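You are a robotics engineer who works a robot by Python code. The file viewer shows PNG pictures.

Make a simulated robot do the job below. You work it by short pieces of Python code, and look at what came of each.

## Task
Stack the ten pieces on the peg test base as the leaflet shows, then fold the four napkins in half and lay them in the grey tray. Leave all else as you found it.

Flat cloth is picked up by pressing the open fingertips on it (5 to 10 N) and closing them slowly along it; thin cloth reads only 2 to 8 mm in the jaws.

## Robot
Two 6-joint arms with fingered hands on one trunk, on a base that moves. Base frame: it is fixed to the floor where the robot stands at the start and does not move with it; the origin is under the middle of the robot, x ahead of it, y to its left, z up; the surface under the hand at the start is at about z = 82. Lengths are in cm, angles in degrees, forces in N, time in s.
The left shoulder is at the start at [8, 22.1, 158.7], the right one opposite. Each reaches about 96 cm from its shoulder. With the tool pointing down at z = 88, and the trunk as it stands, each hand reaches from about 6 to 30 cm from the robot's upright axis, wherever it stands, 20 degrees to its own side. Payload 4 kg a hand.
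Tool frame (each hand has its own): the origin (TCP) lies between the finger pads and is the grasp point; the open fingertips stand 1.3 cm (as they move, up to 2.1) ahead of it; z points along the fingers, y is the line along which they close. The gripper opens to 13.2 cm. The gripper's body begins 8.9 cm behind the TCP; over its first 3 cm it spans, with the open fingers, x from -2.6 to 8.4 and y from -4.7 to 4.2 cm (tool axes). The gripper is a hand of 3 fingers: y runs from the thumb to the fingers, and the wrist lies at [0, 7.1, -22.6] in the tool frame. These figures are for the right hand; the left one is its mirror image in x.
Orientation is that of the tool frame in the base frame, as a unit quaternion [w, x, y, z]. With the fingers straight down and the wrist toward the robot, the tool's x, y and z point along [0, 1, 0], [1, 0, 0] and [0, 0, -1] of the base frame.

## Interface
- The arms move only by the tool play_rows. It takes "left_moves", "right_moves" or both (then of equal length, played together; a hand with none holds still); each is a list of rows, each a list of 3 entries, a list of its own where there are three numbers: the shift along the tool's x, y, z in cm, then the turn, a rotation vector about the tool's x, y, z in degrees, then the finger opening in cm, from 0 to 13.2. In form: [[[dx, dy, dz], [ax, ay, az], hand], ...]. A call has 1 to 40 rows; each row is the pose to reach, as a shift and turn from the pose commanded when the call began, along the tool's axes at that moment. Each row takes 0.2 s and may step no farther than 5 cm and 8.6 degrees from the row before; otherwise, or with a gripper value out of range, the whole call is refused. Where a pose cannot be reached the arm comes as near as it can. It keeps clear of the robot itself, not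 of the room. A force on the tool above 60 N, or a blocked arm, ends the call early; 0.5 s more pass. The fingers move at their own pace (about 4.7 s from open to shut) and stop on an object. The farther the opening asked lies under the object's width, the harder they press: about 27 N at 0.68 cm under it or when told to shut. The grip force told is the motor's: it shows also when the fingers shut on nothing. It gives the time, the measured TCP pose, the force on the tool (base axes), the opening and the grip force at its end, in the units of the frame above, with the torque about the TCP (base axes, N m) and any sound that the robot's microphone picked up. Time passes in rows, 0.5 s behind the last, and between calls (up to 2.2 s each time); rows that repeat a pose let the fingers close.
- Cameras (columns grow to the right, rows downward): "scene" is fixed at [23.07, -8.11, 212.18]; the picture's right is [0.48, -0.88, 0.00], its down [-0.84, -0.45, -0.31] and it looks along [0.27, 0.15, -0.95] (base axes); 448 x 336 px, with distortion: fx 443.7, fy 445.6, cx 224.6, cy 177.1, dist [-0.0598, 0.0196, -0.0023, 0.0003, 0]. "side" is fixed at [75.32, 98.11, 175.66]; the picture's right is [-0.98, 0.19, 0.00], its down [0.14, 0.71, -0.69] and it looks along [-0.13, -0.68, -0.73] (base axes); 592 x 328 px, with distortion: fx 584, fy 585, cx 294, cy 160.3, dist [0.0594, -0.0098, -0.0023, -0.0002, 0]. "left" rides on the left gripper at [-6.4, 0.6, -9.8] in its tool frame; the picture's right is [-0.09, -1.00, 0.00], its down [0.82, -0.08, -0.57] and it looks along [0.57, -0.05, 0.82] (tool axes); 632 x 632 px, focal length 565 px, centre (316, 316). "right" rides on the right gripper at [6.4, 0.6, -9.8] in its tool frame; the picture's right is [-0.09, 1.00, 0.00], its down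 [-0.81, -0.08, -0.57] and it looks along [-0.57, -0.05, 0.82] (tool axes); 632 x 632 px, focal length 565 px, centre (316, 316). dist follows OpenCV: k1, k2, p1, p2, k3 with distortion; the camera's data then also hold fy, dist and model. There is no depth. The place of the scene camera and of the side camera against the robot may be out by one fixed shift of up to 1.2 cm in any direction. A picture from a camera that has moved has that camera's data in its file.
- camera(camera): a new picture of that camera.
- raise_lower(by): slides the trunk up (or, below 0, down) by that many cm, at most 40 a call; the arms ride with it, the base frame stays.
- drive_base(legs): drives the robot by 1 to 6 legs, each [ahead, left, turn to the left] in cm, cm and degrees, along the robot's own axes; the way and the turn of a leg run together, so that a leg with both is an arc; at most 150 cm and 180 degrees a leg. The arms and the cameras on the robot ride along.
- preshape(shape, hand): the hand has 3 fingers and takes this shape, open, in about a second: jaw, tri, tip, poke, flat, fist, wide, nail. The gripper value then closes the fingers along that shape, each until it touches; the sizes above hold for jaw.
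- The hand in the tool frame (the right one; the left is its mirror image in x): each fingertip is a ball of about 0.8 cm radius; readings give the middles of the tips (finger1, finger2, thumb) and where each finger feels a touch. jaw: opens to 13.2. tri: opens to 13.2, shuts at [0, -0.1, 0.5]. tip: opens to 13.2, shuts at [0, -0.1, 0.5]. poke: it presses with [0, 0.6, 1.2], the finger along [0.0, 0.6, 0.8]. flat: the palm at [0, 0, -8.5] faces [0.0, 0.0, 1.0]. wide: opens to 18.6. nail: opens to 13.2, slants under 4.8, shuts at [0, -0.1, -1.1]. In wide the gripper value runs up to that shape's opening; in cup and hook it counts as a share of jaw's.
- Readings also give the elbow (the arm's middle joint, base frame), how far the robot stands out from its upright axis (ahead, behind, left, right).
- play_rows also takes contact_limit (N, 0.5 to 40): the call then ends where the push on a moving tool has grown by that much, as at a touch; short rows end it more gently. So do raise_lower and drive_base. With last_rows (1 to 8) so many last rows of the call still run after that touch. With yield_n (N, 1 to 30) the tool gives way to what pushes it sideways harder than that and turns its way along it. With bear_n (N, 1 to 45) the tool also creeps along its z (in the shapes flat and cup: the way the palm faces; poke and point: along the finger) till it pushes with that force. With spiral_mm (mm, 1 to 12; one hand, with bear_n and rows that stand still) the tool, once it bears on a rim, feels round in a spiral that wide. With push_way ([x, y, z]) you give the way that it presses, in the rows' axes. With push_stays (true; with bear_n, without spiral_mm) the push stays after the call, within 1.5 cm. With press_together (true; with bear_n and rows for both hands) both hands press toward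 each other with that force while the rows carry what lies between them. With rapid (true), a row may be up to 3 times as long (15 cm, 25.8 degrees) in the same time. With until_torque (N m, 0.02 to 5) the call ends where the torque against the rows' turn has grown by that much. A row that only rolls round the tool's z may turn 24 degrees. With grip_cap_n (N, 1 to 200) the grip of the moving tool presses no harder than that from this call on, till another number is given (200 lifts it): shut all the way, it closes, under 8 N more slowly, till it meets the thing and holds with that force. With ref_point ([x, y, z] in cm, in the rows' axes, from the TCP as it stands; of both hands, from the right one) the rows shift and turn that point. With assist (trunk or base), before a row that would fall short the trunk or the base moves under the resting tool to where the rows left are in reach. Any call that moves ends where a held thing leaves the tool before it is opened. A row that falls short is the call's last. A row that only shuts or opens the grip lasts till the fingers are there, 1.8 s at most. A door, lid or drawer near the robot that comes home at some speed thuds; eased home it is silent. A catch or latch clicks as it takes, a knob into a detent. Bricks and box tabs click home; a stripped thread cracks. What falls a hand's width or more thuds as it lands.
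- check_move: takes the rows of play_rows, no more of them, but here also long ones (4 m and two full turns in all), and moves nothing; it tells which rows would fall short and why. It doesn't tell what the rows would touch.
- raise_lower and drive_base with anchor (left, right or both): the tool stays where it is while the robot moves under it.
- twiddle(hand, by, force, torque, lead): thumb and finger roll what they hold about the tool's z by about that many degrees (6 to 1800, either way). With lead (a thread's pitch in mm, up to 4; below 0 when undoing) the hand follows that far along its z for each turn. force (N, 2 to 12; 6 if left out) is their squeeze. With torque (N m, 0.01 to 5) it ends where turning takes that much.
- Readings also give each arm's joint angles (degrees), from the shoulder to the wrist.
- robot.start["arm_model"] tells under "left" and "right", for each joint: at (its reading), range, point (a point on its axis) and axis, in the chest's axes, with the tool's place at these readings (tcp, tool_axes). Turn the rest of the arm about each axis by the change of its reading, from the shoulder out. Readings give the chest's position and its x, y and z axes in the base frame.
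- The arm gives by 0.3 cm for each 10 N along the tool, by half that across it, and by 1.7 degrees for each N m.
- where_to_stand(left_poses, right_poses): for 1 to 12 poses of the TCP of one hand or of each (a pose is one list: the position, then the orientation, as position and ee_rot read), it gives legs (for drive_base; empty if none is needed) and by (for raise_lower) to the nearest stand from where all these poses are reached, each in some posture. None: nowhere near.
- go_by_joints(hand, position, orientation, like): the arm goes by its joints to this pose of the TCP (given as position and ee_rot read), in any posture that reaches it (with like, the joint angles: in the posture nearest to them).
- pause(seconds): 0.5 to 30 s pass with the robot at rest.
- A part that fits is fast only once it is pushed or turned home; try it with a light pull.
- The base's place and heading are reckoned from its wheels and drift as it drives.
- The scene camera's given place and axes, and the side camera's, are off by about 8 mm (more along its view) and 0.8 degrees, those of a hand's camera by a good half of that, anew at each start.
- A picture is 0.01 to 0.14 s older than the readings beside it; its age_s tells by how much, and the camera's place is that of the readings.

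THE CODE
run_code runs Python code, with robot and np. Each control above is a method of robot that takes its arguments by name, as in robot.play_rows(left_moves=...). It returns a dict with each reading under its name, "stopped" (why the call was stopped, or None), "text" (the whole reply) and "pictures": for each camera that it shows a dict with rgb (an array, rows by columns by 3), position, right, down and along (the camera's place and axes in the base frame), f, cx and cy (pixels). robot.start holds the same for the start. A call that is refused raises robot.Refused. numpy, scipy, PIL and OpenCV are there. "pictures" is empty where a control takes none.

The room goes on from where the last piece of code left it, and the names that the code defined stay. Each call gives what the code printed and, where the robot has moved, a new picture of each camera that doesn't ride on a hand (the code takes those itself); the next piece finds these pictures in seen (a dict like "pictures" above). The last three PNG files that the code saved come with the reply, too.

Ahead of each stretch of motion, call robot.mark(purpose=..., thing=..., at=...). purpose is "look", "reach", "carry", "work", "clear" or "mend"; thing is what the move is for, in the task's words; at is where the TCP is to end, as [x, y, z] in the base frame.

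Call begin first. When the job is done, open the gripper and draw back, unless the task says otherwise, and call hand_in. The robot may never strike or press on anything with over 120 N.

Request:
begin()

```text
The code runs in /workdir/runs/start0.
t: 0.0
left_position: [60.85, 30.57, 98.61]
left_ee_rot: [-0.001, 0.707, 0.707, 0.0]
left_contact_force: [0.0, 0.0, 0.0]
left_moment: [0.0, 0.0, 0.0]
left_width: 13.18
left_grasp_force: 0.1
left_shape: jaw
left_fingertips: [[-1.28, 7.42, 0.53], [1.18, 7.41, 0.49], [-0.01, -7.53, 0.46]]
left_joint angles: [8.1, 41.8, 0.0, 34.5, -5.8, -115.7, -8.6]
left_elbow: [35.5, 26.0, 133.2]
right_position: [55.15, -19.03, 92.93]
right_ee_rot: [0.001, 0.706, 0.708, -0.001]
right_contact_force: [0.0, 0.0, 0.0]
right_moment: [0.0, 0.0, 0.0]
right_width: 13.18
right_grasp_force: 0.1
right_shape: jaw
right_fingertips: [[1.23, 7.37, 0.52], [-1.17, 7.42, 0.45], [-0.04, -7.52, 0.44]]
right_joint angles: [-3.3, 29.4, 0.0, 46.1, 2.2, -115.4, 3.3]
right_elbow: [29.7, -20.8, 127.9]
trunk travel left (down, up): [-83.9, 0.1]
robot x, y, heading: [0.01, 0.06, -0.1]
stands out: [74.0, 29.0, 35.0, 30.0]
chest position: [0.54, 0.05, 158.66]
chest axes: [[1.0, 0.0, -0.0034], [0.0, 1.0, -0.0003], [0.0034, 0.0003, 1.0]]
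at 0 s; pictures: scene, side
```

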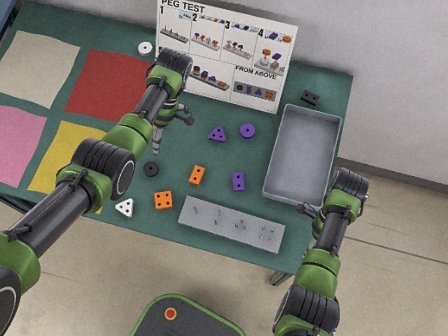

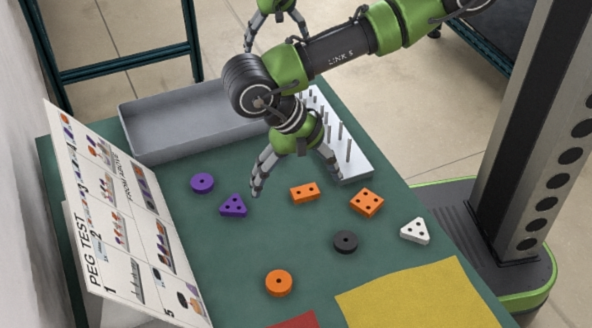

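```python
from PIL import Image
import cv2, json
print(robot.start.keys())
print(robot.start['arm_model'])
for k,v in robot.start['pictures'].items():
    print(k,{a:(b if a!='rgb' else b.shape) for a,b in v.items()})
L=robot.camera(camera='left'); R=robot.camera(camera='right')
print(L['text']); print(L['pictures'].keys())
for k,v in L['pictures'].items():
    print(k,{a:(b if a!='rgb' else b.shape) for a,b in v.items()})
Image.fromarray(L['pictures']['left']['rgb']).save('l.png')
Image.fromarray(R['pictures']['right']['rgb']).save('r.png')
sc=robot.start['pictures']['scene']['rgb']
Image.fromarray(sc).resize((448*3,336*3),Image.LANCZOS).save('sc.png')
```

```text
dict_keys(['stopped', 'text', 't', 'left_position', 'left_ee_rot', 'left_contact_force', 'left_moment', 'left_width', 'left_grasp_force', 'left_shape', 'left_fingertips', 'left_joint angles', 'left_elbow', 'right_position', 'right_ee_rot', 'right_contact_force', 'right_moment', 'right_width', 'right_grasp_force', 'right_shape', 'right_fingertips', 'right_joint angles', 'right_elbow', 'trunk travel left (down, up)', 'robot x, y, heading', 'stands out', 'chest position', 'chest axes', 'pictures', 'arm_model'])
{'left': {'at': [8.06, 41.78, 0.0, 34.46, -5.77, -115.71, -8.65], 'range': [[-107.0, 107.0], [-66.0, 124.0], [0.0, 0.0], [2.0, 147.0], [-164.0, 164.0], [-115.0, 115.0], [-172.0, 172.0]], 'point': [[7.42, 22.03, 10.41], [7.46, 22.03, 0.05], [14.91, 23.08, -8.32], [35.08, 25.94, -25.29], [44.73, 27.31, -31.55], [67.12, 30.47, -37.01], [62.65, 30.48, -42.39]], 'axis': [[-0.0034, -0.0003, 1.0], [0.1402, -0.9901, 0.0002], [0.0, 0.0, 0.0], [0.1402, -0.9901, 0.0002], [-0.9625, -0.1363, 0.2346], [0.1162, -0.9884, -0.0975], [0.6385, -0.0009, 0.7696]], 'slides': [False, False, False, False, False, False, False], 'tcp':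 [60.17, 30.51, -59.61], 'tool_axes': [[-0.0005, 1.0, 0.0016], [1.0, 0.0005, 0.0056], [0.0056, 0.0016, -1.0]]}, 'right': {'at': [-3.25, 29.45, 0.0, 46.15, 2.15, -115.38, 3.33], 'range': [[-107.0, 107.0], [-66.0, 124.0], [0.0, 0.0], [2.0, 147.0], [-164.0, 164.0], [-115.0, 115.0], [-172.0, 172.0]], 'point': [[7.42, -22.14, 10.39], [7.46, -22.14, 0.03], [13.01, -21.82, -9.74], [29.27, -20.89, -30.68], [38.93, -20.34, -37.05], [61.44, -19.06, -42.75], [56.97, -19.08, -48.14]], 'axis': [[0.0034, 0.0003, -1.0], [0.0567, -0.9984, -0.0001], [0.0, 0.0, 0.0], [0.0567, -0.9984, -0.0001], [0.9679, 0.055, -0.2454], [0.0475, -0.9982, -0.0365], [-0.638, -0.0022, -0.77]], 'slides': [False, False, False, False, False, False, False], 'tcp': [54.51, -19.09, -65.36], 'tool_axes': [[-0.0028, 1.0, -0.0005], [1.0, 0.0028, 0.0062], [0.0062, -0.0005, -1.0]]}}
scene {'position': array([ 23.07,  -8.11, 212.18]), 'right': array([ 0.4761, -0.8794,  0.    ]), 'down': array([-0.8354, -0.4522, -0.3125]), 'along': array([ 0.2748,  0.1488, -0.9499]), 'f': 443.7, 'cx': 224.6, 'cy': 177.1, 'fy': 445.6, 'dist': array([-0.0598,  0.0196, -0.0023,  0.0003,  0.    ]), 'model': 'radial', 'age_s': 0.121, 'rgb': (336, 448, 3)}
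right {'position': array([ 55.72, -12.6 , 102.6 ]), 'right': array([ 9.958e-01, -9.150e-02,  6.000e-04]), 'down': array([-0.0752, -0.8142,  0.5757]), 'along': array([-0.0522, -0.5733, -0.8177]), 'f': 565.1, 'cx': 316.0, 'cy': 316.0, 'age_s': 0.054, 'rgb': (632, 632, 3)}
left {'position': array([ 61.47,  24.2 , 108.39]), 'right': array([-9.957e-01, -9.170e-02,  3.000e-04]), 'down': array([-0.0748,  0.8139,  0.5761]), 'along': array([-0.053 ,  0.5738, -0.8174]), 'f': 565.1, 'cx': 316.0, 'cy': 316.0, 'age_s': 0.031, 'rgb': (632, 632, 3)}
side {'position': array([ 75.32,  98.11, 175.66]), 'right': array([-0.9812,  0.1931,  0.    ]), 'down': array([ 0.1401,  0.712 , -0.6881]), 'along': array([-0.1329, -0.6751, -0.7256]), 'f': 584.0, 'cx': 294.0, 'cy': 160.3, 'fy': 585.0, 'dist': array([ 0.0594, -0.0098, -0.0023, -0.0002,  0.    ]), 'model': 'radial', 'age_s': 0.079, 'rgb': (328, 592, 3)}
taken
dict_keys(['left'])
left {'position': array([ 61.47,  24.2 , 108.39]), 'right': array([-9.957e-01, -9.170e-02,  3.000e-04]), 'down': array([-0.0748,  0.8139,  0.5761]), 'along': array([-0.053 ,  0.5738, -0.8174]), 'f': 565.1, 'cx': 316.0, 'cy': 316.0, 'age_s': 0.031, 'rgb': (632, 632, 3)}
at 0 s; pictures: l.png, r.png, sc.png
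```

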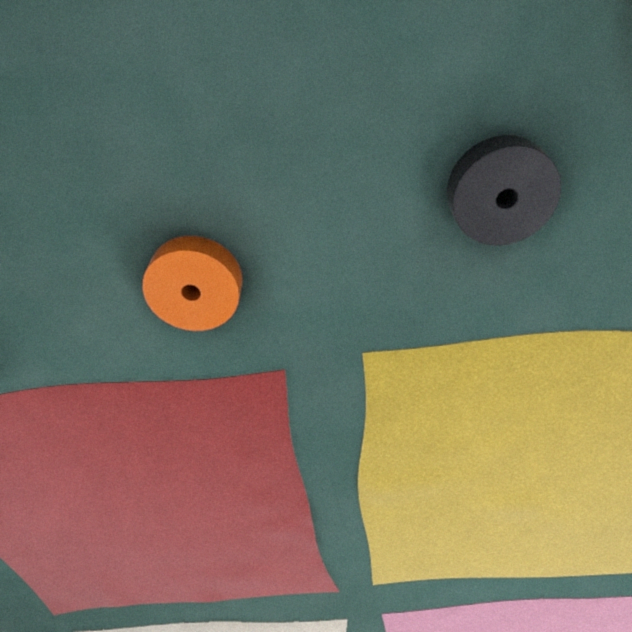

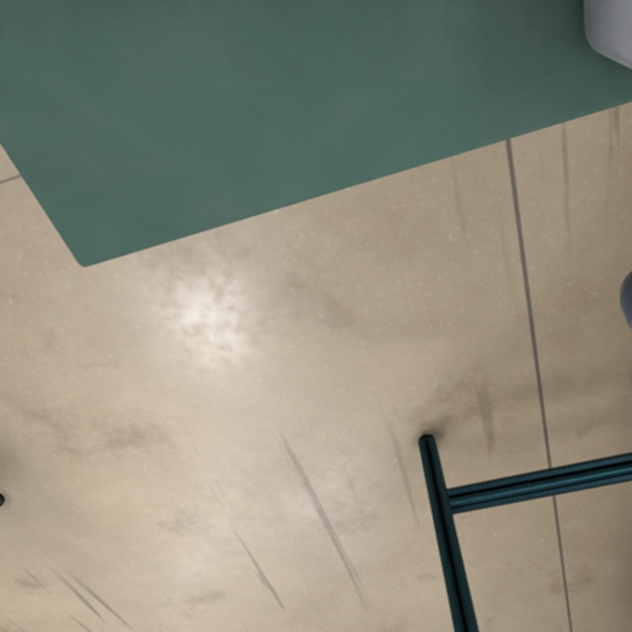

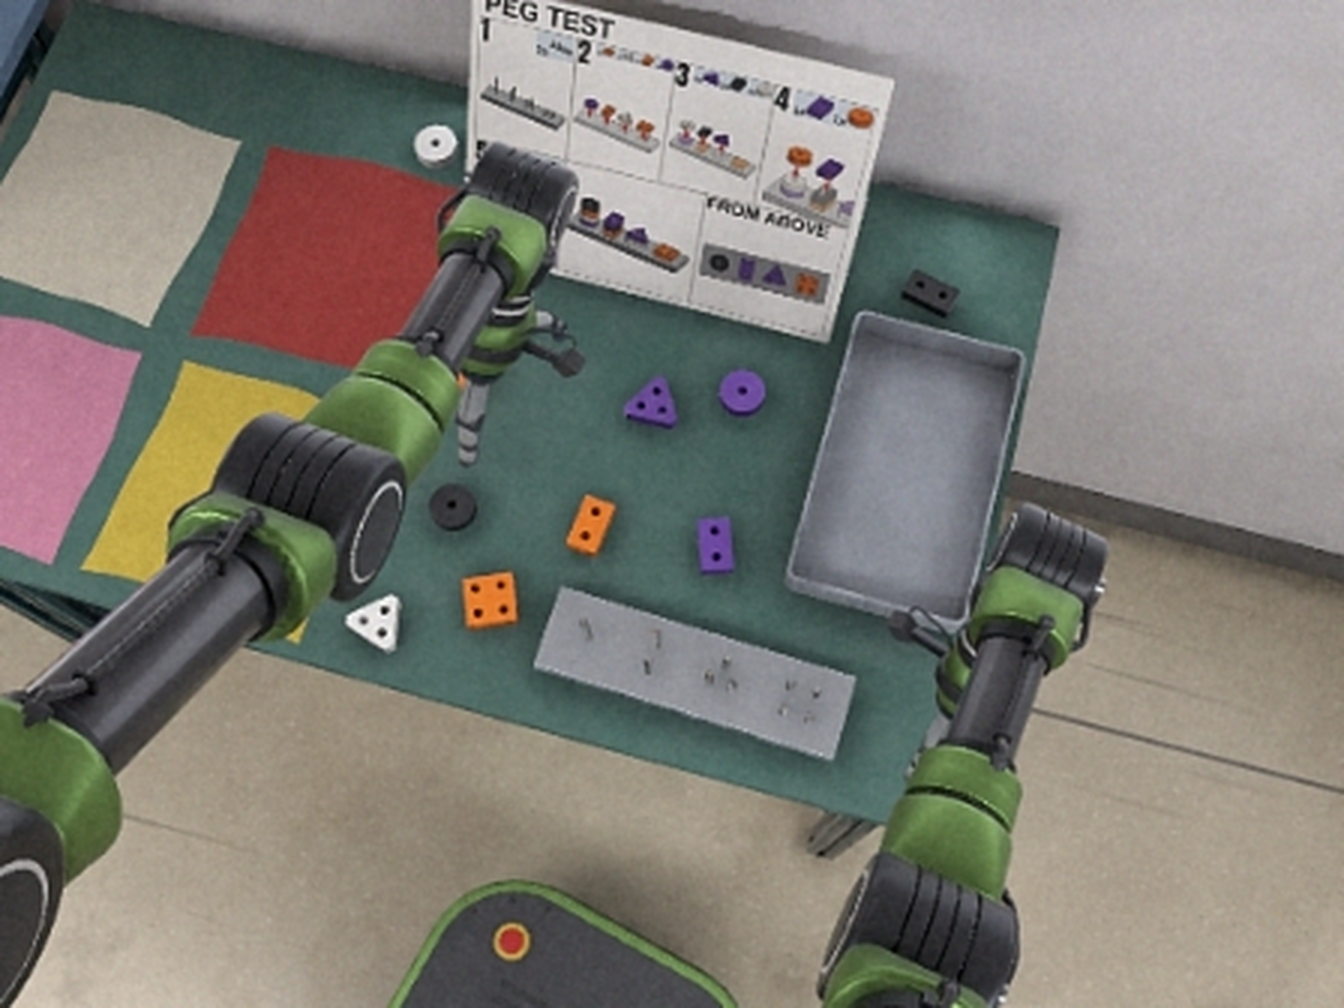

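```python
from scipy.spatial.transform import Rotation as Rot
def crop(img,x0,y0,x1,y1,s,name=None):
    im=Image.fromarray(img[y0:y1,x0:x1]).resize(((x1-x0)*s,(y1-y0)*s),Image.BICUBIC)
    if name: im.save(name)
    return im
# average several pictures to cut grain
def avg(cam,n=8):
    ps=[robot.camera(camera=cam)['pictures'][cam] for i in range(n)]
    p=dict(ps[-1]); p['rgb']=np.mean([q['rgb'].astype(float) for q in ps],0).round().astype(np.uint8); return p
S0=avg('scene'); D0=avg('side')
crop(S0['rgb'],150,0,305,120,9,'leaf.png')
crop(D0['rgb'],0,0,592,328,3,'side.png')
crop(S0['rgb'],100,110,300,265,7,'base.png')
print(robot.camera(camera='scene')['text'])
```

```text
taken
at 0 s; pictures: leaf.png, side.png, base.png
```

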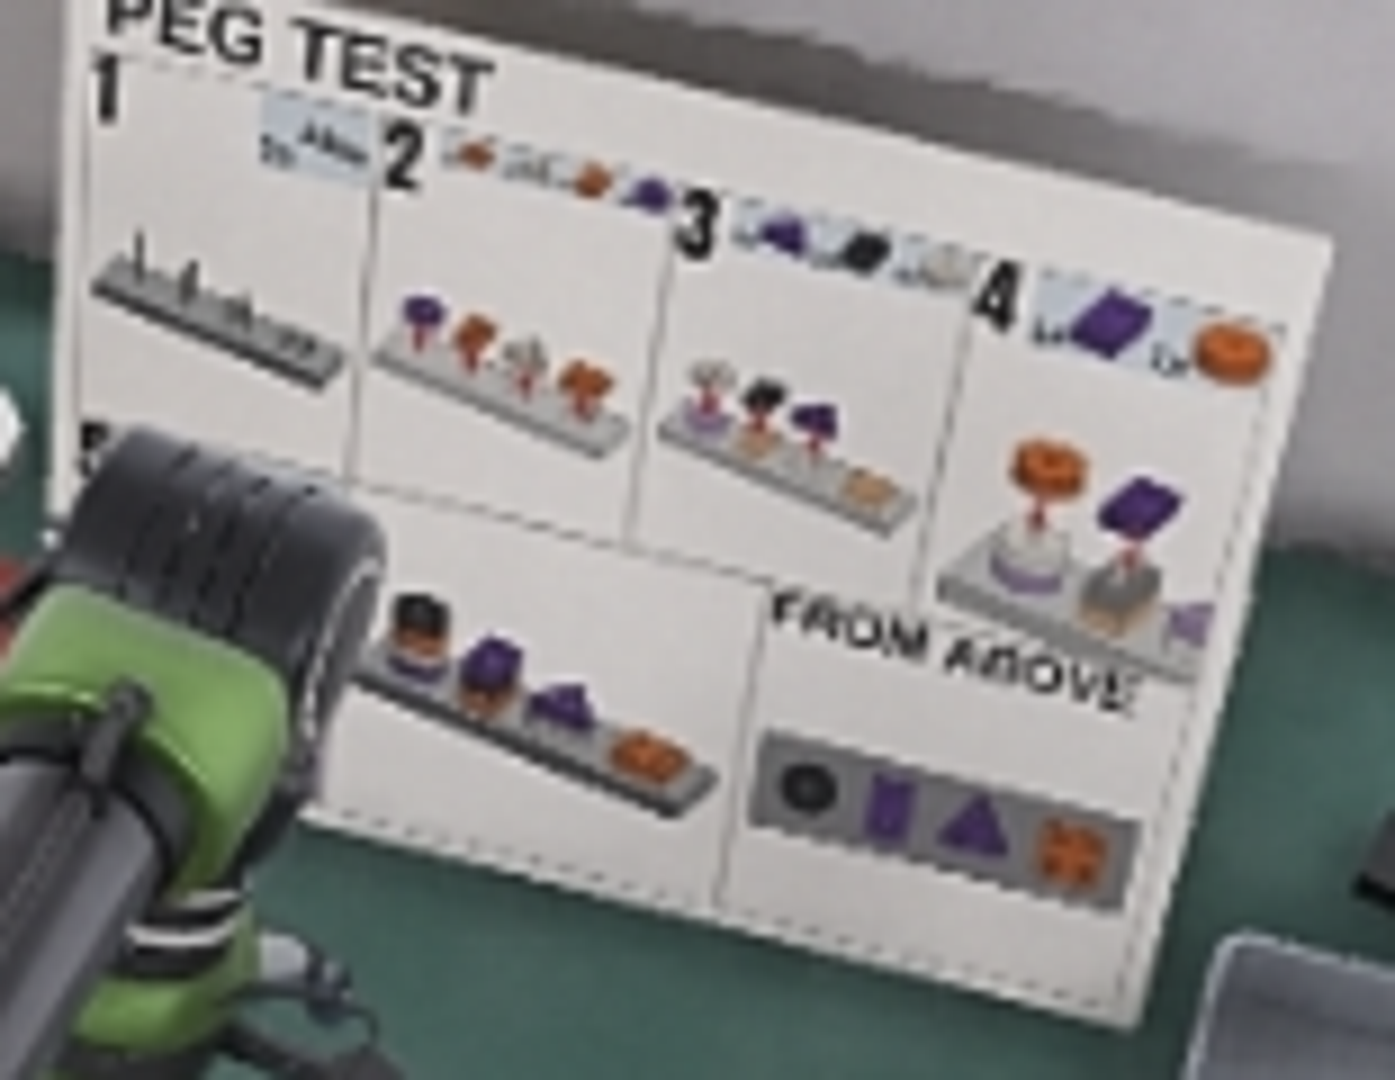

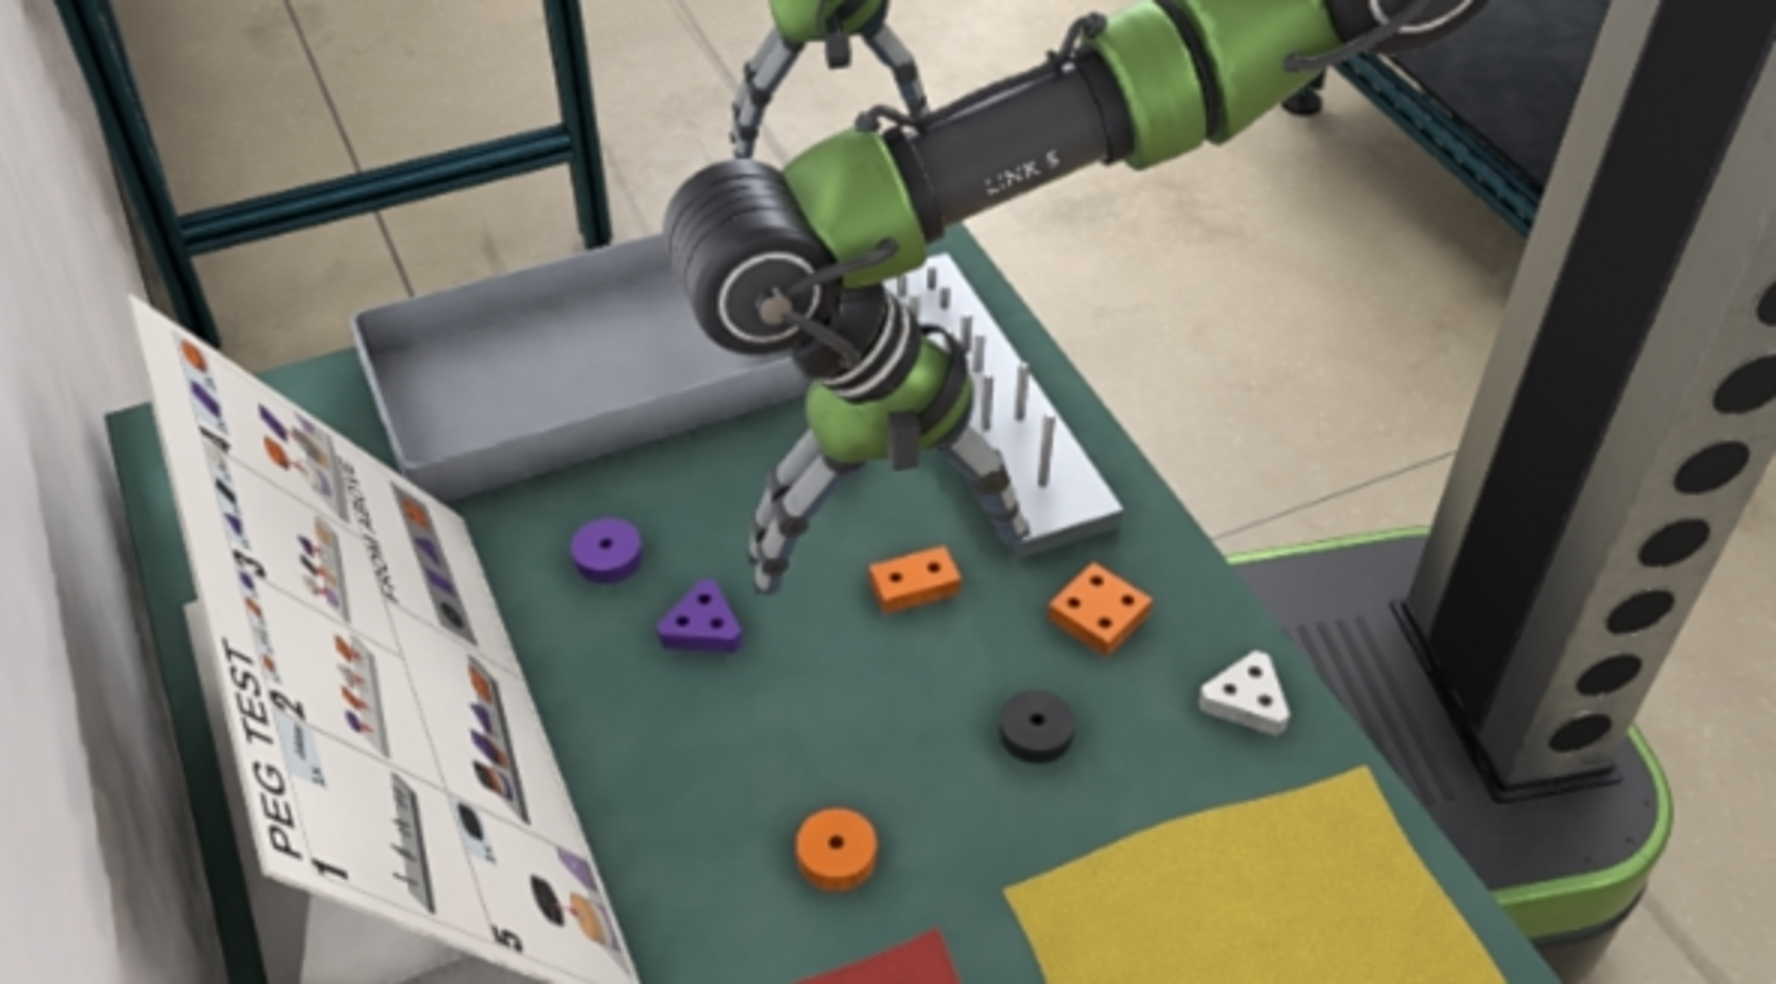

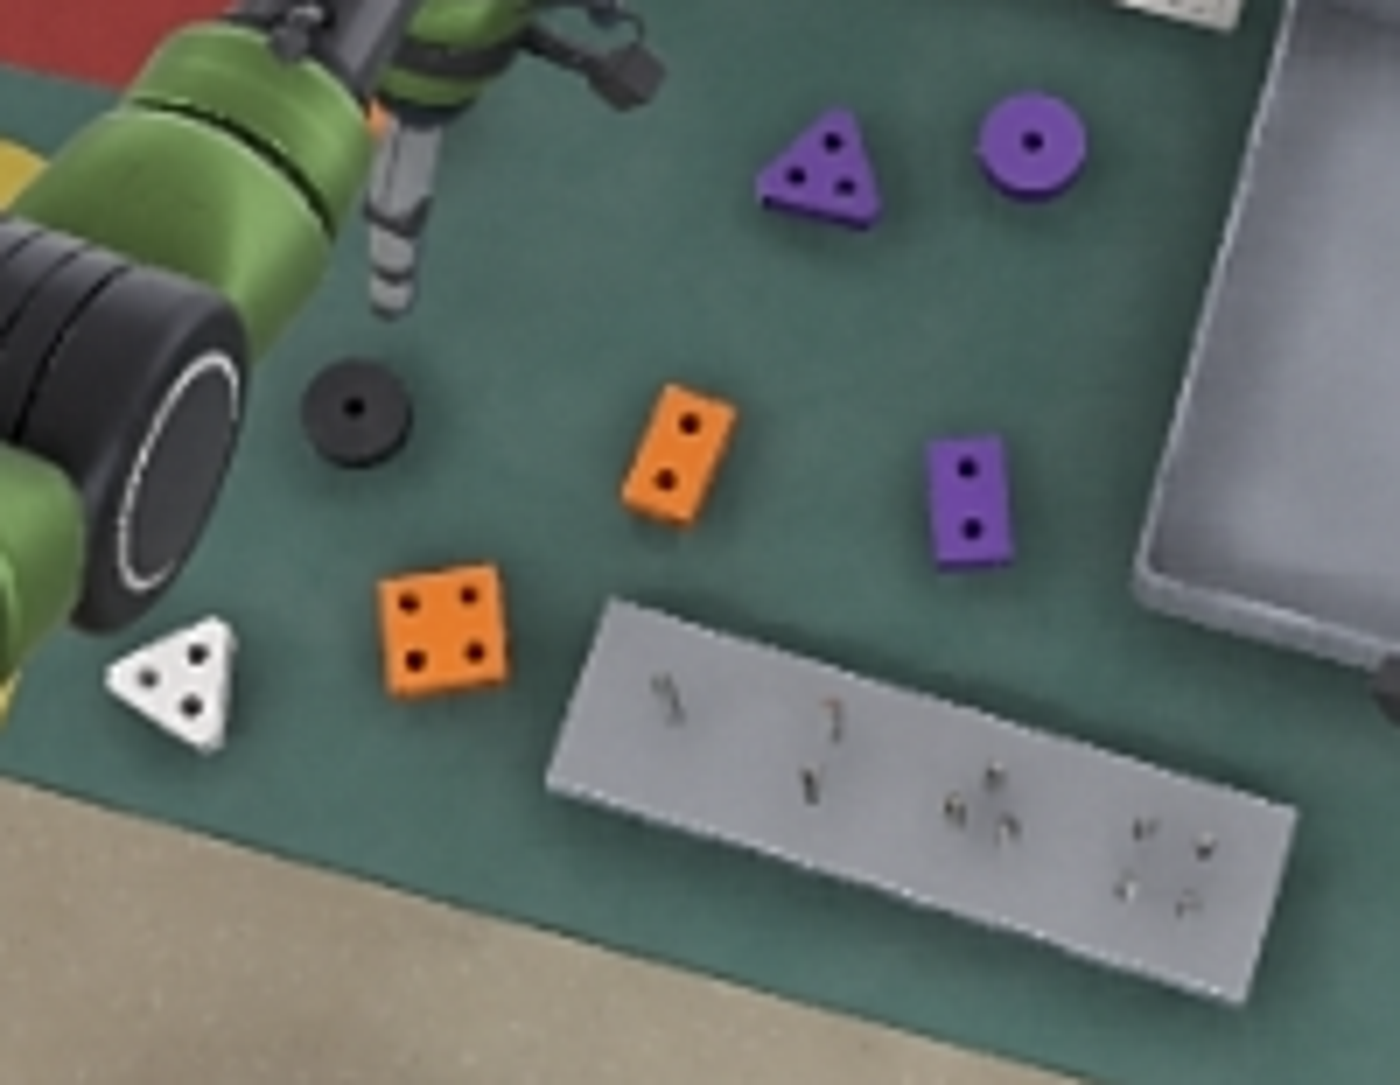

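```python
np.set_printoptions(precision=2,suppress=True,linewidth=160)
def Kof(p): return np.array([[p['f'],0,p['cx']],[0,p.get('fy',p['f']),p['cy']],[0,0,1.]])
def Rof(p): return np.array([p['right'],p['down'],p['along']],float)
def ray(p,uv):
    uv=np.array(uv,float).reshape(-1,1,2)
    n=cv2.undistortPoints(uv,Kof(p),np.array(p.get('dist',np.zeros(5)),float)).reshape(-1,2)
    d=np.c_[n,np.ones(len(n))]@Rof(p)
    return d/np.linalg.norm(d,axis=1,keepdims=True)
def onz(p,uv,z):
    d=ray(p,uv); o=np.array(p['position'],float)
    r=o+d*((z-o[2])/d[:,2])[:,None]
    return r[0] if np.ndim(uv)==1 else r
def proj(p,X):
    X0=np.array(X,float); Xc=(X0.reshape(-1,3)-p['position'])@Rof(p).T
    uv=cv2.projectPoints(Xc,np.zeros(3),np.zeros(3),Kof(p),np.array(p.get('dist',np.zeros(5)),float))[0].reshape(-1,2)
    return uv[0] if X0.ndim==1 else uv
def tri(obs):
    A=np.zeros((3,3));b=np.zeros(3)
    for p,uv in obs:
        d=ray(p,uv)[0];M=np.eye(3)-np.outer(d,d);A+=M;b+=M@p['position']
    X=np.linalg.solve(A,b)
    return X,[np.linalg.norm(np.cross(X-p['position'],ray(p,uv)[0])) for p,uv in obs]
def sb(x,y): return [100+(x+.5)/7-.5,110+(y+.5)/7-.5]
def sd(x,y): return [(x+.5)/3-.5,(y+.5)/3-.5]
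pairs={'pdisc':(sb(1032,142),sd(605,543)),'kdisc':(sb(354,407),sd(1037,719)),
'orect1':(sb(689,424),sd(896,577)),'orect2':(sb(666,480),sd(934,567)),
'ptri1':(sb(832,142),sd(682,621)),'ptri2':(sb(796,176),sd(716,623)),'ptri3':(sb(846,186),sd(704,599)),
'sq1':(sb(409,602),sd(1104,622)),'sq2':(sb(469,595),sd(1073,602)),'sq3':(sb(475,652),sd(1096,580)),'sq4':(sb(415,660),sd(1127,600)),
'wtri1':(sb(148,678),sd(1265,700)),'wtri2':(sb(198,654),sd(1229,688)),'wtri3':(sb(191,706),sd(1255,671)),
'baseNL':(sb(545,783),sd(1122,510)),'baseNR':(sb(1243,1003),sd(946,254)),
'peg1top':(sb(660,680),sd(1048,417)),'peg1bot':(sb(678,718),sd(1044,485))}
for k,(a,b) in pairs.items():
    X,e=tri([(S0,a),(D0,b)]); print(k,X,np.round(e,2), onz(S0,a,83.8),onz(D0,b,83.8))
Lp=L['pictures']['left']
print('kdisc',tri([(S0,sb(354,407)),(D0,sd(1037,719)),(Lp,[507,198])]),onz(Lp,[507,198],83.8))
print('odisc',tri([(D0,sd(836,842)),(Lp,[191,292])]),onz(Lp,[191,292],83.8))
def s3(x,y): return [(x+.5)/3-.5,(y+.5)/3-.5]
for k,uv,z in [('wdisc',s3(435,143),83.8),('krect',s3(920,288),83.8),('krect',s3(940,295),83.8),('prect',sb(967,467),83.8),('prect',sb(972,528),83.8),
 ('tray',s3(858,312),88),('tray',s3(1025,352),88),('tray',s3(970,622),88),('tray',s3(787,573),88),
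 ('leaf',s3(828,340),82),('leaf',s3(550,272),82),
 ('table',s3(1058,228),82),('table',s3(75,5),82),('table',s3(885,825),82),('table',s3(0,582),82),
 ('base',sb(612,598),83.8),('base',sb(1298,810),83.8),
 ('red',s3(270,147),82),('red',s3(190,333),82),('beige',s3(52,92),82),('beige',s3(242,141),82),('beige',s3(150,326),82),
 ('pink',s3(141,353),82),('pink',s3(53,564),82),('yel',s3(185,360),82),('yel',s3(82,568),82),('yel',s3(299,643),82)]:
    print(k,onz(S0,uv,z))
```

```text
pdisc [78.4  13.4  82.15] [0.38 0.38] [77.32 13.22 83.8 ] [78.68 14.66 83.8 ]
kdisc [52.4  34.02 82.25] [0.09 0.09] [51.97 33.55 83.8 ] [52.86 35.04 83.8 ]
orect1 [58.91 20.49 82.28] [0.21 0.21] [58.29 20.23 83.8 ] [59.36 21.64 83.8 ]
orect2 [56.13 20.1  82.3 ] [0.18 0.18] [55.58 19.84 83.8 ] [56.6  21.26 83.8 ]
ptri1 [73.95 21.45 82.15] [0.28 0.28] [73.03 21.15 83.8 ] [74.22 22.65 83.8 ]
ptri2 [71.69 22.08 82.15] [0.28 0.28] [70.8  21.78 83.8 ] [72.01 23.27 83.8 ]
ptri3 [72.28 19.84 82.22] [0.24 0.24] [71.44 19.57 83.8 ] [72.54 21.04 83.8 ]
sq1 [45.89 27.19 82.39] [0.12 0.12] [45.53 26.85 83.8 ] [46.44 28.21 83.8 ]
sq2 [47.45 25.05 82.33] [0.15 0.15] [47.03 24.74 83.8 ] [48.02 26.13 83.8 ]
sq3 [45.37 23.5  82.4 ] [0.16 0.16] [44.98 23.22 83.8 ] [45.95 24.55 83.8 ]
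sq4 [43.79 25.62 82.38] [0.12 0.12] [43.45 25.3  83.8 ] [44.38 26.67 83.8 ]
wtri1 [37.47 35.43 82.35] [0.02 0.02] [37.3  34.96 83.8 ] [38.07 36.4  83.8 ]
wtri2 [39.44 34.08 82.37] [0.04 0.04] [39.22 33.63 83.8 ] [40.03 35.04 83.8 ]
wtri3 [37.32 33.1  82.42] [0.03 0.03] [37.14 32.68 83.8 ] [37.91 34.05 83.8 ]
baseNL [41.82 17.84 82.79] [0.19 0.19] [41.49 17.72 83.8 ] [42.35 18.63 83.8 ]
baseNR [ 47.8  -12.5   82.88] [0.42 0.42] [ 47.23 -12.31  83.8 ] [ 48.43 -11.65  83.8 ]
peg1top [46.81 14.44 89.77] [0.28 0.28] [47.7  15.66 83.8 ] [45.09  8.48 83.8 ]
peg1bot [46.83 14.32 82.82] [0.04 0.04] [46.62 14.17 83.8 ] [47.16 15.19 83.8 ]
kdisc (array([52.06, 34.11, 82.92]), [np.float64(0.28657423523571607), np.float64(0.5922874810545546), np.float64(0.706415189468587)]) [51.66 33.98 83.8 ]
odisc (array([66.8 , 41.03, 83.01]), [np.float64(0.1955609316334555), np.float64(0.1955609316334596)]) [66.45 40.54 83.8 ]
wdisc [87.82 57.76 83.8 ]
krect [97.24  1.84 83.8 ]
krect [97.52 -0.43 83.8 ]
prect [62.34  8.61 83.8 ]
prect [60.    7.12 83.8 ]
tray [89.18  6.01 88.  ]
tray [ 93.34 -11.17  88.  ]
tray [ 64.56 -18.    88.  ]
tray [60.54 -0.23 88.  ]
leaf [87.8   8.08 82.  ]
leaf [80.61 38.69 82.  ]
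table [112.57  -8.48  82.  ]
table [ 84.81 107.7   82.  ]
table [ 44.33 -19.66  82.  ]
table [22.75 70.95 82.  ]
base [49.86 19.26 83.8 ]
base [ 55.58 -10.75  83.8 ]
red [79.33 75.23 82.  ]
red [55.54 69.69 82.  ]
beige [ 73.48 102.51  82.  ]
beige [78.47 78.57 82.  ]
beige [54.13 74.11 82.  ]
pink [51.   73.08 82.  ]
pink [27.01 67.19 82.  ]
yel [52.62 68.3  82.  ]
yel [28.13 64.24 82.  ]
yel [32.39 40.01 82.  ]
at 0 s; pictures: none, as the robot has not moved
```

```python
from scipy.optimize import least_squares
AM=robot.start['arm_model']
JI=[0,1,3,4,5,6]
def rodr(a,t):
    a=np.array(a,float);a/=np.linalg.norm(a);K=np.array([[0,-a[2],a[1]],[a[2],0,-a[0]],[-a[1],a[0],0]]);return np.eye(3)+np.sin(t)*K+(1-np.cos(t))*K@K
def fk(h,q,full=False):
    m=AM[h];R_=np.eye(3);t=np.zeros(3);pts=[];axs=[]
    for j,i in enumerate(JI):
        p=np.array(m['point'][i]);Rj=rodr(m['axis'][i],np.radians(q[j]-m['at'][i]))
        pts.append(R_@p+t);axs.append(R_@np.array(m['axis'][i]))
        t=R_@(p-Rj@p)+t;R_=R_@Rj
    P=R_@np.array(m['tcp'])+t;Rt=R_@np.array(m['tool_axes']).T
    return (P,Rt,np.array(pts),np.array(axs)) if full else (P,Rt)
def lims(h): return np.array([AM[h]['range'][i] for i in JI])
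def Rz(d): return Rot.from_euler('z',d,degrees=True).as_matrix()
R0=np.array([[0,1,0],[1,0,0],[0,0,-1.]]).T
def Rdown(yaw): return Rz(yaw)@R0
def ik1(h,P,Rt,q0,it=60):
    q=np.array(q0,float);lm=lims(h)
    for k in range(it):
        p,r,pts,axs=fk(h,q,True)
        e=np.r_[P-p,20*Rot.from_matrix(Rt@r.T).as_rotvec()]
        if np.linalg.norm(e)<0.02: break
        J=np.r_[np.cross(axs,p-pts).T,20*axs.T]
        dq=np.degrees(np.linalg.solve(J.T@J+0.5*np.eye(6),J.T@e));dq*=min(1,25/np.abs(dq).max())
        q=np.clip(q+dq,lm[:,0],lm[:,1])
    return q,np.linalg.norm(e)
def tochest(P,Rt,st):
    x,y,hd,z=st;Rb=Rz(hd);c=np.array([x,y,0])+Rb@np.array([0.54,0,z])
    return Rb.T@(np.array(P)-c),Rb.T@Rt
def ik(h,P,Rt,st,seeds=None):
    p,r=tochest(P,Rt,st);s=1 if h=='left' else -1
    az=s*np.degrees(np.arctan2(p[1]-s*22,p[0]-7.4))
    out=[]
    for sd_ in seeds or [[az,30,60,0,-100,0],[az,30,60,45,-70,-90],[az,30,60,-45,-70,90],[az,30,60,120,50,0],[az,30,60,-120,50,0]]:
        q,e=ik1(h,p,r,sd_)
        if e<0.1 and not any(np.abs(q-o).max()<2 for o in out): out.append(q)
    return out
def margin(h,q): lm=lims(h);return np.minimum(q-lm[:,0],lm[:,1]-q).min()
st=(0,0,0,158.66)
print(ik('left',[60.85,30.57,100],Rdown(0),st))
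for z in (158,140,125):
  for yaw in range(-180,180,30):
    print(z,yaw,[q.round().tolist() for q in ik('left',[46.8,14.3,86],Rdown(yaw),(0,0,0,z))])
# robot's base and column
for nm,a,b in [('estop',s3(511,941),None),('front',s3(515,880),None),('front2',s3(720,985),None),('leg',s3(822,853),None)]:
    print(nm,[onz(S0,a,z) for z in (0,20,30)])
for nm,b in [('colfoot',sd(1400,600)),('colfoot2',sd(1500,800)),('colfoot3',sd(1618,775)),('baseedge',sd(1500,900)),('baseedge',sd(1300,545))]:
    print(nm,[onz(D0,b,z) for z in (20,25,30)])
```

```text
[]
158 -180 [[-14.0, -5.0, 82.0, -14.0, -38.0, -158.0]]
158 -150 [[-19.0, -3.0, 79.0, -37.0, -54.0, -114.0], [-19.0, -3.0, 79.0, 143.0, 54.0, 66.0]]
158 -120 [[-22.0, 3.0, 73.0, -41.0, -74.0, -87.0], [-22.0, 3.0, 73.0, 139.0, 74.0, 93.0]]
158 -90 [[-21.0, 9.0, 65.0, -37.0, -91.0, -64.0], [-21.0, 9.0, 65.0, 143.0, 91.0, 116.0]]
158 -60 [[-18.0, 15.0, 57.0, -26.0, -103.0, -41.0], [-18.0, 15.0, 57.0, 154.0, 103.0, 139.0]]
158 -30 [[-14.0, 18.0, 52.0, -11.0, -109.0, -16.0]]
158 0 [[-10.0, 19.0, 51.0, 7.0, -110.0, 10.0]]
158 30 [[-5.0, 16.0, 56.0, 23.0, -105.0, 35.0], [-5.0, 16.0, 56.0, -157.0, 105.0, -145.0]]
158 60 [[-2.0, 10.0, 63.0, 35.0, -94.0, 58.0], [-2.0, 10.0, 63.0, -145.0, 94.0, -122.0]]
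158 90 [[-1.0, 4.0, 71.0, 41.0, -78.0, 81.0], [-1.0, 4.0, 71.0, -139.0, 78.0, -99.0]]
158 120 [[-3.0, -1.0, 77.0, 39.0, -59.0, 107.0], [-3.0, -1.0, 77.0, -141.0, 59.0, -73.0]]
158 150 [[-7.0, -5.0, 81.0, 22.0, -41.0, 145.0], [-7.0, -5.0, 81.0, -158.0, 41.0, -35.0]]
140 -180 [[-14.0, -8.0, 114.0, -9.0, -68.0, -166.0]]
140 -150 [[-19.0, -5.0, 111.0, -30.0, -79.0, -133.0], [-19.0, -5.0, 111.0, 150.0, 79.0, 47.0]]
140 -120 [[-22.0, 0.0, 106.0, -40.0, -97.0, -107.0], [-22.0, 0.0, 106.0, 140.0, 97.0, 73.0]]
140 -90 [[-21.0, 6.0, 100.0, -41.0, -115.0, -84.0]]
140 -60 []
140 -30 []
140 0 []
140 30 []
140 60 []
140 90 [[-1.0, 2.0, 104.0, 41.0, -102.0, 101.0], [-1.0, 1.0, 104.0, -139.0, 102.0, -79.0]]
140 120 [[-3.0, -4.0, 110.0, 33.0, -84.0, 126.0], [-3.0, -4.0, 110.0, -147.0, 84.0, -54.0]]
140 150 [[-7.0, -7.0, 114.0, 15.0, -70.0, 157.0]]
125 -180 [[-14.0, 2.0, 131.0, -9.0, -94.0, -170.0]]
125 -150 [[-19.0, 5.0, 128.0, -30.0, -102.0, -146.0], [-19.0, 5.0, 128.0, 150.0, 102.0, 34.0]]
125 -120 []
125 -90 []
125 -60 []
125 -30 []
125 0 []
125 30 []
125 60 []
125 90 []
125 120 [[-3.0, 6.0, 127.0, 34.0, -105.0, 140.0], [-3.0, 6.0, 127.0, -146.0, 105.0, -40.0]]
125 150 [[-7.0, 2.0, 131.0, 14.0, -96.0, 164.0]]
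estop [array([14.57, 15.91,  0.  ]), array([15.37, 13.65, 20.  ]), array([15.77, 12.51, 30.  ])]
front [array([22.76, 19.99,  0.  ]), array([22.79, 17.34, 20.  ]), array([22.8 , 16.01, 30.  ])]
front2 [array([ 24.19, -15.3 ,   0.  ]), array([ 24.08, -14.63,  20.  ]), array([ 24.03, -14.29,  30.  ])]
leg [array([ 49.17, -20.12,   0.  ]), array([ 46.71, -18.99,  20.  ]), array([ 45.48, -18.43,  30.  ])]
colfoot [array([ -7.7 , -16.96,  20.  ]), array([ -5.03, -13.26,  25.  ]), array([-2.37, -9.57, 30.  ])]
colfoot2 [array([-7.22, 10.28, 20.  ]), array([-4.57, 13.1 , 25.  ]), array([-1.92, 15.93, 30.  ])]
colfoot3 [array([-20.54,   9.69,  20.  ]), array([-17.46,  12.53,  25.  ]), array([-14.38,  15.37,  30.  ])]
baseedge [array([-2.17, 21.13, 20.  ]), array([ 0.31, 23.61, 25.  ]), array([ 2.8 , 26.08, 30.  ])]
baseedge [array([  0.5 , -27.12,  20.  ]), array([  2.9, -23.1,  25. ]), array([  5.3 , -19.07,  30.  ])]
at 0 s; pictures: none, as the robot has not moved
```

```python
# leaflet & tray corners by triangulation
for nm,a,b in [('leaf TR',s3(894,80),sd(130,294)),('leaf BR',s3(828,341),sd(465,520)),('tray FL',s3(858,312),sd(403,466)),('tray FR',s3(1025,352),sd(354,316)),('table FR',s3(1058,228),sd(105,414))]:
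    print(nm,tri([(S0,a),(D0,b)]))
ztop=tri([(S0,s3(894,80)),(D0,sd(130,294))])[0][2]
print('leaf TL',onz(D0,sd(265,875),ztop),'BL',onz(S0,s3(466,175),88))
T={'sq':([45.6,25.3,82.5],-54),'wtri':([38.1,34.2,82.5],-125),'orect':([57.5,20.3,82.5],-82),'pdisc':([78.4,13.4,82.5],-130),'ptri':([72.6,21.1,82.5],-106),
'krect':([98.3,0.8,82.5],-173),'wdisc':([88.7,58.3,82.5],-120),'prect':([61.6,7.9,82.5],-58),'odisc':([66.8,41,82.5],-80),'kdisc':([52.2,34,82.5],-80),
'P1':([46.8,14.3,84],-79),'P1h':([46.8,14.3,95],-79),'P2':([48.2,7.2,84],-79),'P2h':([48.2,7.2,95],-79),'P3':([49.6,0,84],-109),'P4':([51,-7,84],-79),'P4h':([51,-7,93],-79)}
for st in [(20,0,0),(22,-2,0),(22,2,0)]:
    print(st)
    for k,(P,yw) in T.items():
        row=[]
        for z in (158.6,150,140,130,120):
            s=ik('left',P,Rdown(yw),(*st,z),seeds=[[0,20,70,-40,-70,-80]])
            row.append('%d:%s'%(z,(str(s[0].round().astype(int).tolist()) if s else '-')))
        print('  ',k,' '.join(row))
```

```text
leaf TR (array([103.02,  11.37, 107.24]), [np.float64(0.4818736727942467), np.float64(0.48187367279428156)])
leaf BR (array([88.36,  8.1 , 81.05]), [np.float64(0.18846986794005904), np.float64(0.18846986794004195)])
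tray FL (array([91.47,  6.2 , 85.1 ]), [np.float64(0.682012823513528), np.float64(0.6820128235135333)])
tray FR (array([ 95.38, -11.32,  84.99]), [np.float64(0.3029859397899501), np.float64(0.3029859397899736)])
table FR (array([114.52,  -8.62,  80.29]), [np.float64(0.6506366867644036), np.float64(0.6506366867644244)])
leaf TL [ 94.1   52.61 107.24] BL [83.85 50.49 88.  ]
(20, 0, 0)
   sq 158:[-7, -18, 85, -28, -96, -43] 150:[-7, -23, 104, -30, -108, -50] 140:- 130:- 120:-
   wtri 158:[47, -36, 95, -15, -20, -160] 150:[47, -42, 113, -10, -32, -166] 140:[47, -47, 132, -7, -46, -169] 130:- 120:-
   orect 158:[-16, -4, 73, -36, -88, -58] 150:[-16, -9, 93, -37, -100, -67] 140:[-16, -10, 110, -40, -114, -78] 130:- 120:-
   pdisc 158:[-17, 32, 21, -52, -48, -78] 150:[-17, 18, 61, -40, -67, -100] 140:[-17, 15, 81, -37, -81, -112] 130:[-17, 17, 95, -36, -94, -122] 120:[-17, 23, 104, -38, -106, -131]
   ptri 158:[-10, 17, 46, -44, -66, -76] 150:[-10, 9, 72, -40, -80, -89] 140:[-10, 8, 91, -40, -93, -100] 130:[-10, 11, 104, -42, -106, -111] 120:-
   krect 158:- 150:- 140:- 130:[-19, 57, 27, -22, -49, -144] 120:[-19, 55, 48, -18, -66, -152]
   wdisc 158:- 150:- 140:- 130:[28, 48, 44, -24, -59, -142] 120:[28, 49, 58, -21, -73, -148]
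   prect 158:[-28, 15, 49, -19, -100, -27] 150:- 140:- 130:- 120:-
   odisc 158:[17, 13, 51, -44, -67, -78] 150:[17, 7, 75, -40, -80, -90] 140:[17, 5, 94, -40, -93, -101] 130:[17, 8, 107, -42, -105, -112] 120:-
   kdisc 158:[11, -13, 81, -42, -73, -77] 150:[11, -18, 100, -40, -84, -86] 140:[11, -19, 118, -40, -96, -97] 130:[11, -16, 132, -43, -110, -109] 120:-
   P1 158:[-36, -15, 86, -26, -101, -41] 150:[-36, -19, 104, -28, -114, -48] 140:- 130:- 120:-
   P1h 158:- 150:- 140:- 130:- 120:-
   P2 158:[-46, -7, 78, -21, -105, -33] 150:- 140:- 130:- 120:-
   P2h 158:- 150:- 140:- 130:- 120:-
   P3 158:[-56, -1, 72, -31, -97, -49] 150:[-56, -5, 91, -33, -110, -58] 140:- 130:- 120:-
   P4 158:[-56, 15, 52, -15, -104, -22] 150:- 140:- 130:- 120:-
   P4h 158:- 150:- 140:- 130:- 120:-
(22, -2, 0)
   sq 158:[-1, -21, 87, -31, -93, -47] 150:[-1, -27, 106, -32, -105, -54] 140:- 130:- 120:-
   wtri 158:- 150:- 140:- 130:- 120:-
   orect 158:[-13, -8, 76, -37, -87, -60] 150:[-13, -13, 96, -37, -99, -69] 140:[-13, -14, 114, -40, -112, -80] 130:- 120:-
   pdisc 158:[-15, 22, 38, -48, -52, -87] 150:[-15, 13, 67, -39, -67, -103] 140:[-15, 11, 87, -36, -81, -114] 130:[-15, 14, 100, -36, -94, -124] 120:[-15, 20, 109, -37, -106, -133]
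   ptri 158:[-8, 12, 53, -44, -66, -79] 150:[-8, 6, 77, -40, -79, -91] 140:[-8, 4, 95, -40, -92, -102] 130:[-8, 7, 109, -41, -105, -113] 120:-
   krect 158:- 150:- 140:- 130:[-18, 47, 45, -19, -57, -149] 120:[-18, 49, 59, -17, -71, -155]
   wdisc 158:- 150:- 140:- 130:[30, 45, 48, -22, -60, -145] 120:[30, 47, 61, -19, -74, -151]
   prect 158:[-27, 9, 57, -19, -101, -29] 150:- 140:- 130:- 120:-
   odisc 158:[20, 11, 55, -44, -65, -81] 150:[20, 5, 78, -40, -78, -93] 140:[20, 3, 96, -39, -91, -104] 130:[20, 7, 110, -41, -104, -115] 120:-
   kdisc 158:[17, -15, 83, -43, -69, -80] 150:[17, -20, 102, -40, -80, -90] 140:[17, -21, 120, -40, -92, -101] 130:[17, -18, 134, -42, -106, -112] 120:-
   P1 158:[-35, -19, 89, -27, -100, -41] 150:[-35, -24, 107, -29, -112, -48] 140:- 130:- 120:-
   P1h 158:- 150:- 140:- 130:- 120:-
   P2 158:[-46, -11, 82, -21, -105, -33] 150:- 140:- 130:- 120:-
   P2h 158:- 150:- 140:- 130:- 120:-
   P3 158:[-57, -5, 77, -30, -98, -49] 150:[-57, -9, 95, -32, -111, -57] 140:- 130:- 120:-
   P4 158:[-57, 10, 59, -14, -106, -22] 150:- 140:- 130:- 120:-
   P4h 158:- 150:- 140:- 130:- 120:-
(22, 2, 0)
   sq 158:[-13, -21, 87, -25, -98, -38] 150:[-13, -26, 106, -27, -110, -44] 140:- 130:- 120:-
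   wtri 158:[48, -39, 95, -15, -17, -161] 150:[48, -46, 114, -9, -29, -167] 140:[48, -52, 133, -7, -42, -170] 130:- 120:-
   orect 158:[-21, -6, 75, -34, -91, -55] 150:[-21, -11, 94, -35, -103, -63] 140:- 130:- 120:-
   pdisc 158:[-20, 26, 32, -49, -53, -81] 150:[-20, 15, 64, -40, -69, -99] 140:[-20, 13, 84, -37, -83, -110] 130:[-20, 16, 98, -37, -96, -120] 120:[-20, 22, 107, -39, -108, -129]
   ptri 158:[-14, 13, 51, -43, -69, -75] 150:[-14, 7, 75, -40, -83, -87] 140:[-14, 5, 94, -40, -96, -98] 130:[-14, 8, 107, -42, -108, -109] 120:-
   krect 158:- 150:- 140:- 130:[-21, 51, 37, -22, -54, -144] 120:[-21, 52, 53, -19, -70, -151]
   wdisc 158:- 150:- 140:[27, 46, 31, -29, -46, -132] 130:[27, 41, 56, -23, -64, -143] 120:[27, 44, 68, -21, -78, -149]
   prect 158:[-32, 13, 51, -16, -101, -24] 150:- 140:- 130:- 120:-
   odisc 158:[15, 9, 58, -43, -69, -78] 150:[15, 3, 80, -40, -82, -89] 140:[15, 2, 98, -40, -95, -100] 130:[15, 5, 112, -42, -107, -111] 120:-
   kdisc 158:[7, -16, 84, -42, -75, -73] 150:[7, -21, 103, -40, -86, -83] 140:[7, -23, 121, -40, -98, -93] 130:[7, -19, 135, -44, -111, -106] 120:-
   P1 158:[-43, -16, 86, -23, -104, -35] 150:- 140:- 130:- 120:-
   P1h 158:- 150:- 140:- 130:- 120:-
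   P2 158:[-51, -7, 78, -18, -107, -28] 150:- 140:- 130:- 120:-
   P2h 158:- 150:- 140:- 130:- 120:-
   P3 158:[-61, 0, 71, -29, -99, -46] 150:[-61, -4, 90, -31, -112, -54] 140:- 130:- 120:-
   P4 158:[-60, 16, 50, -13, -104, -18] 150:- 140:- 130:- 120:-
   P4h 158:- 150:- 140:- 130:- 120:-
at 0 s; pictures: none, as the robot has not moved
```

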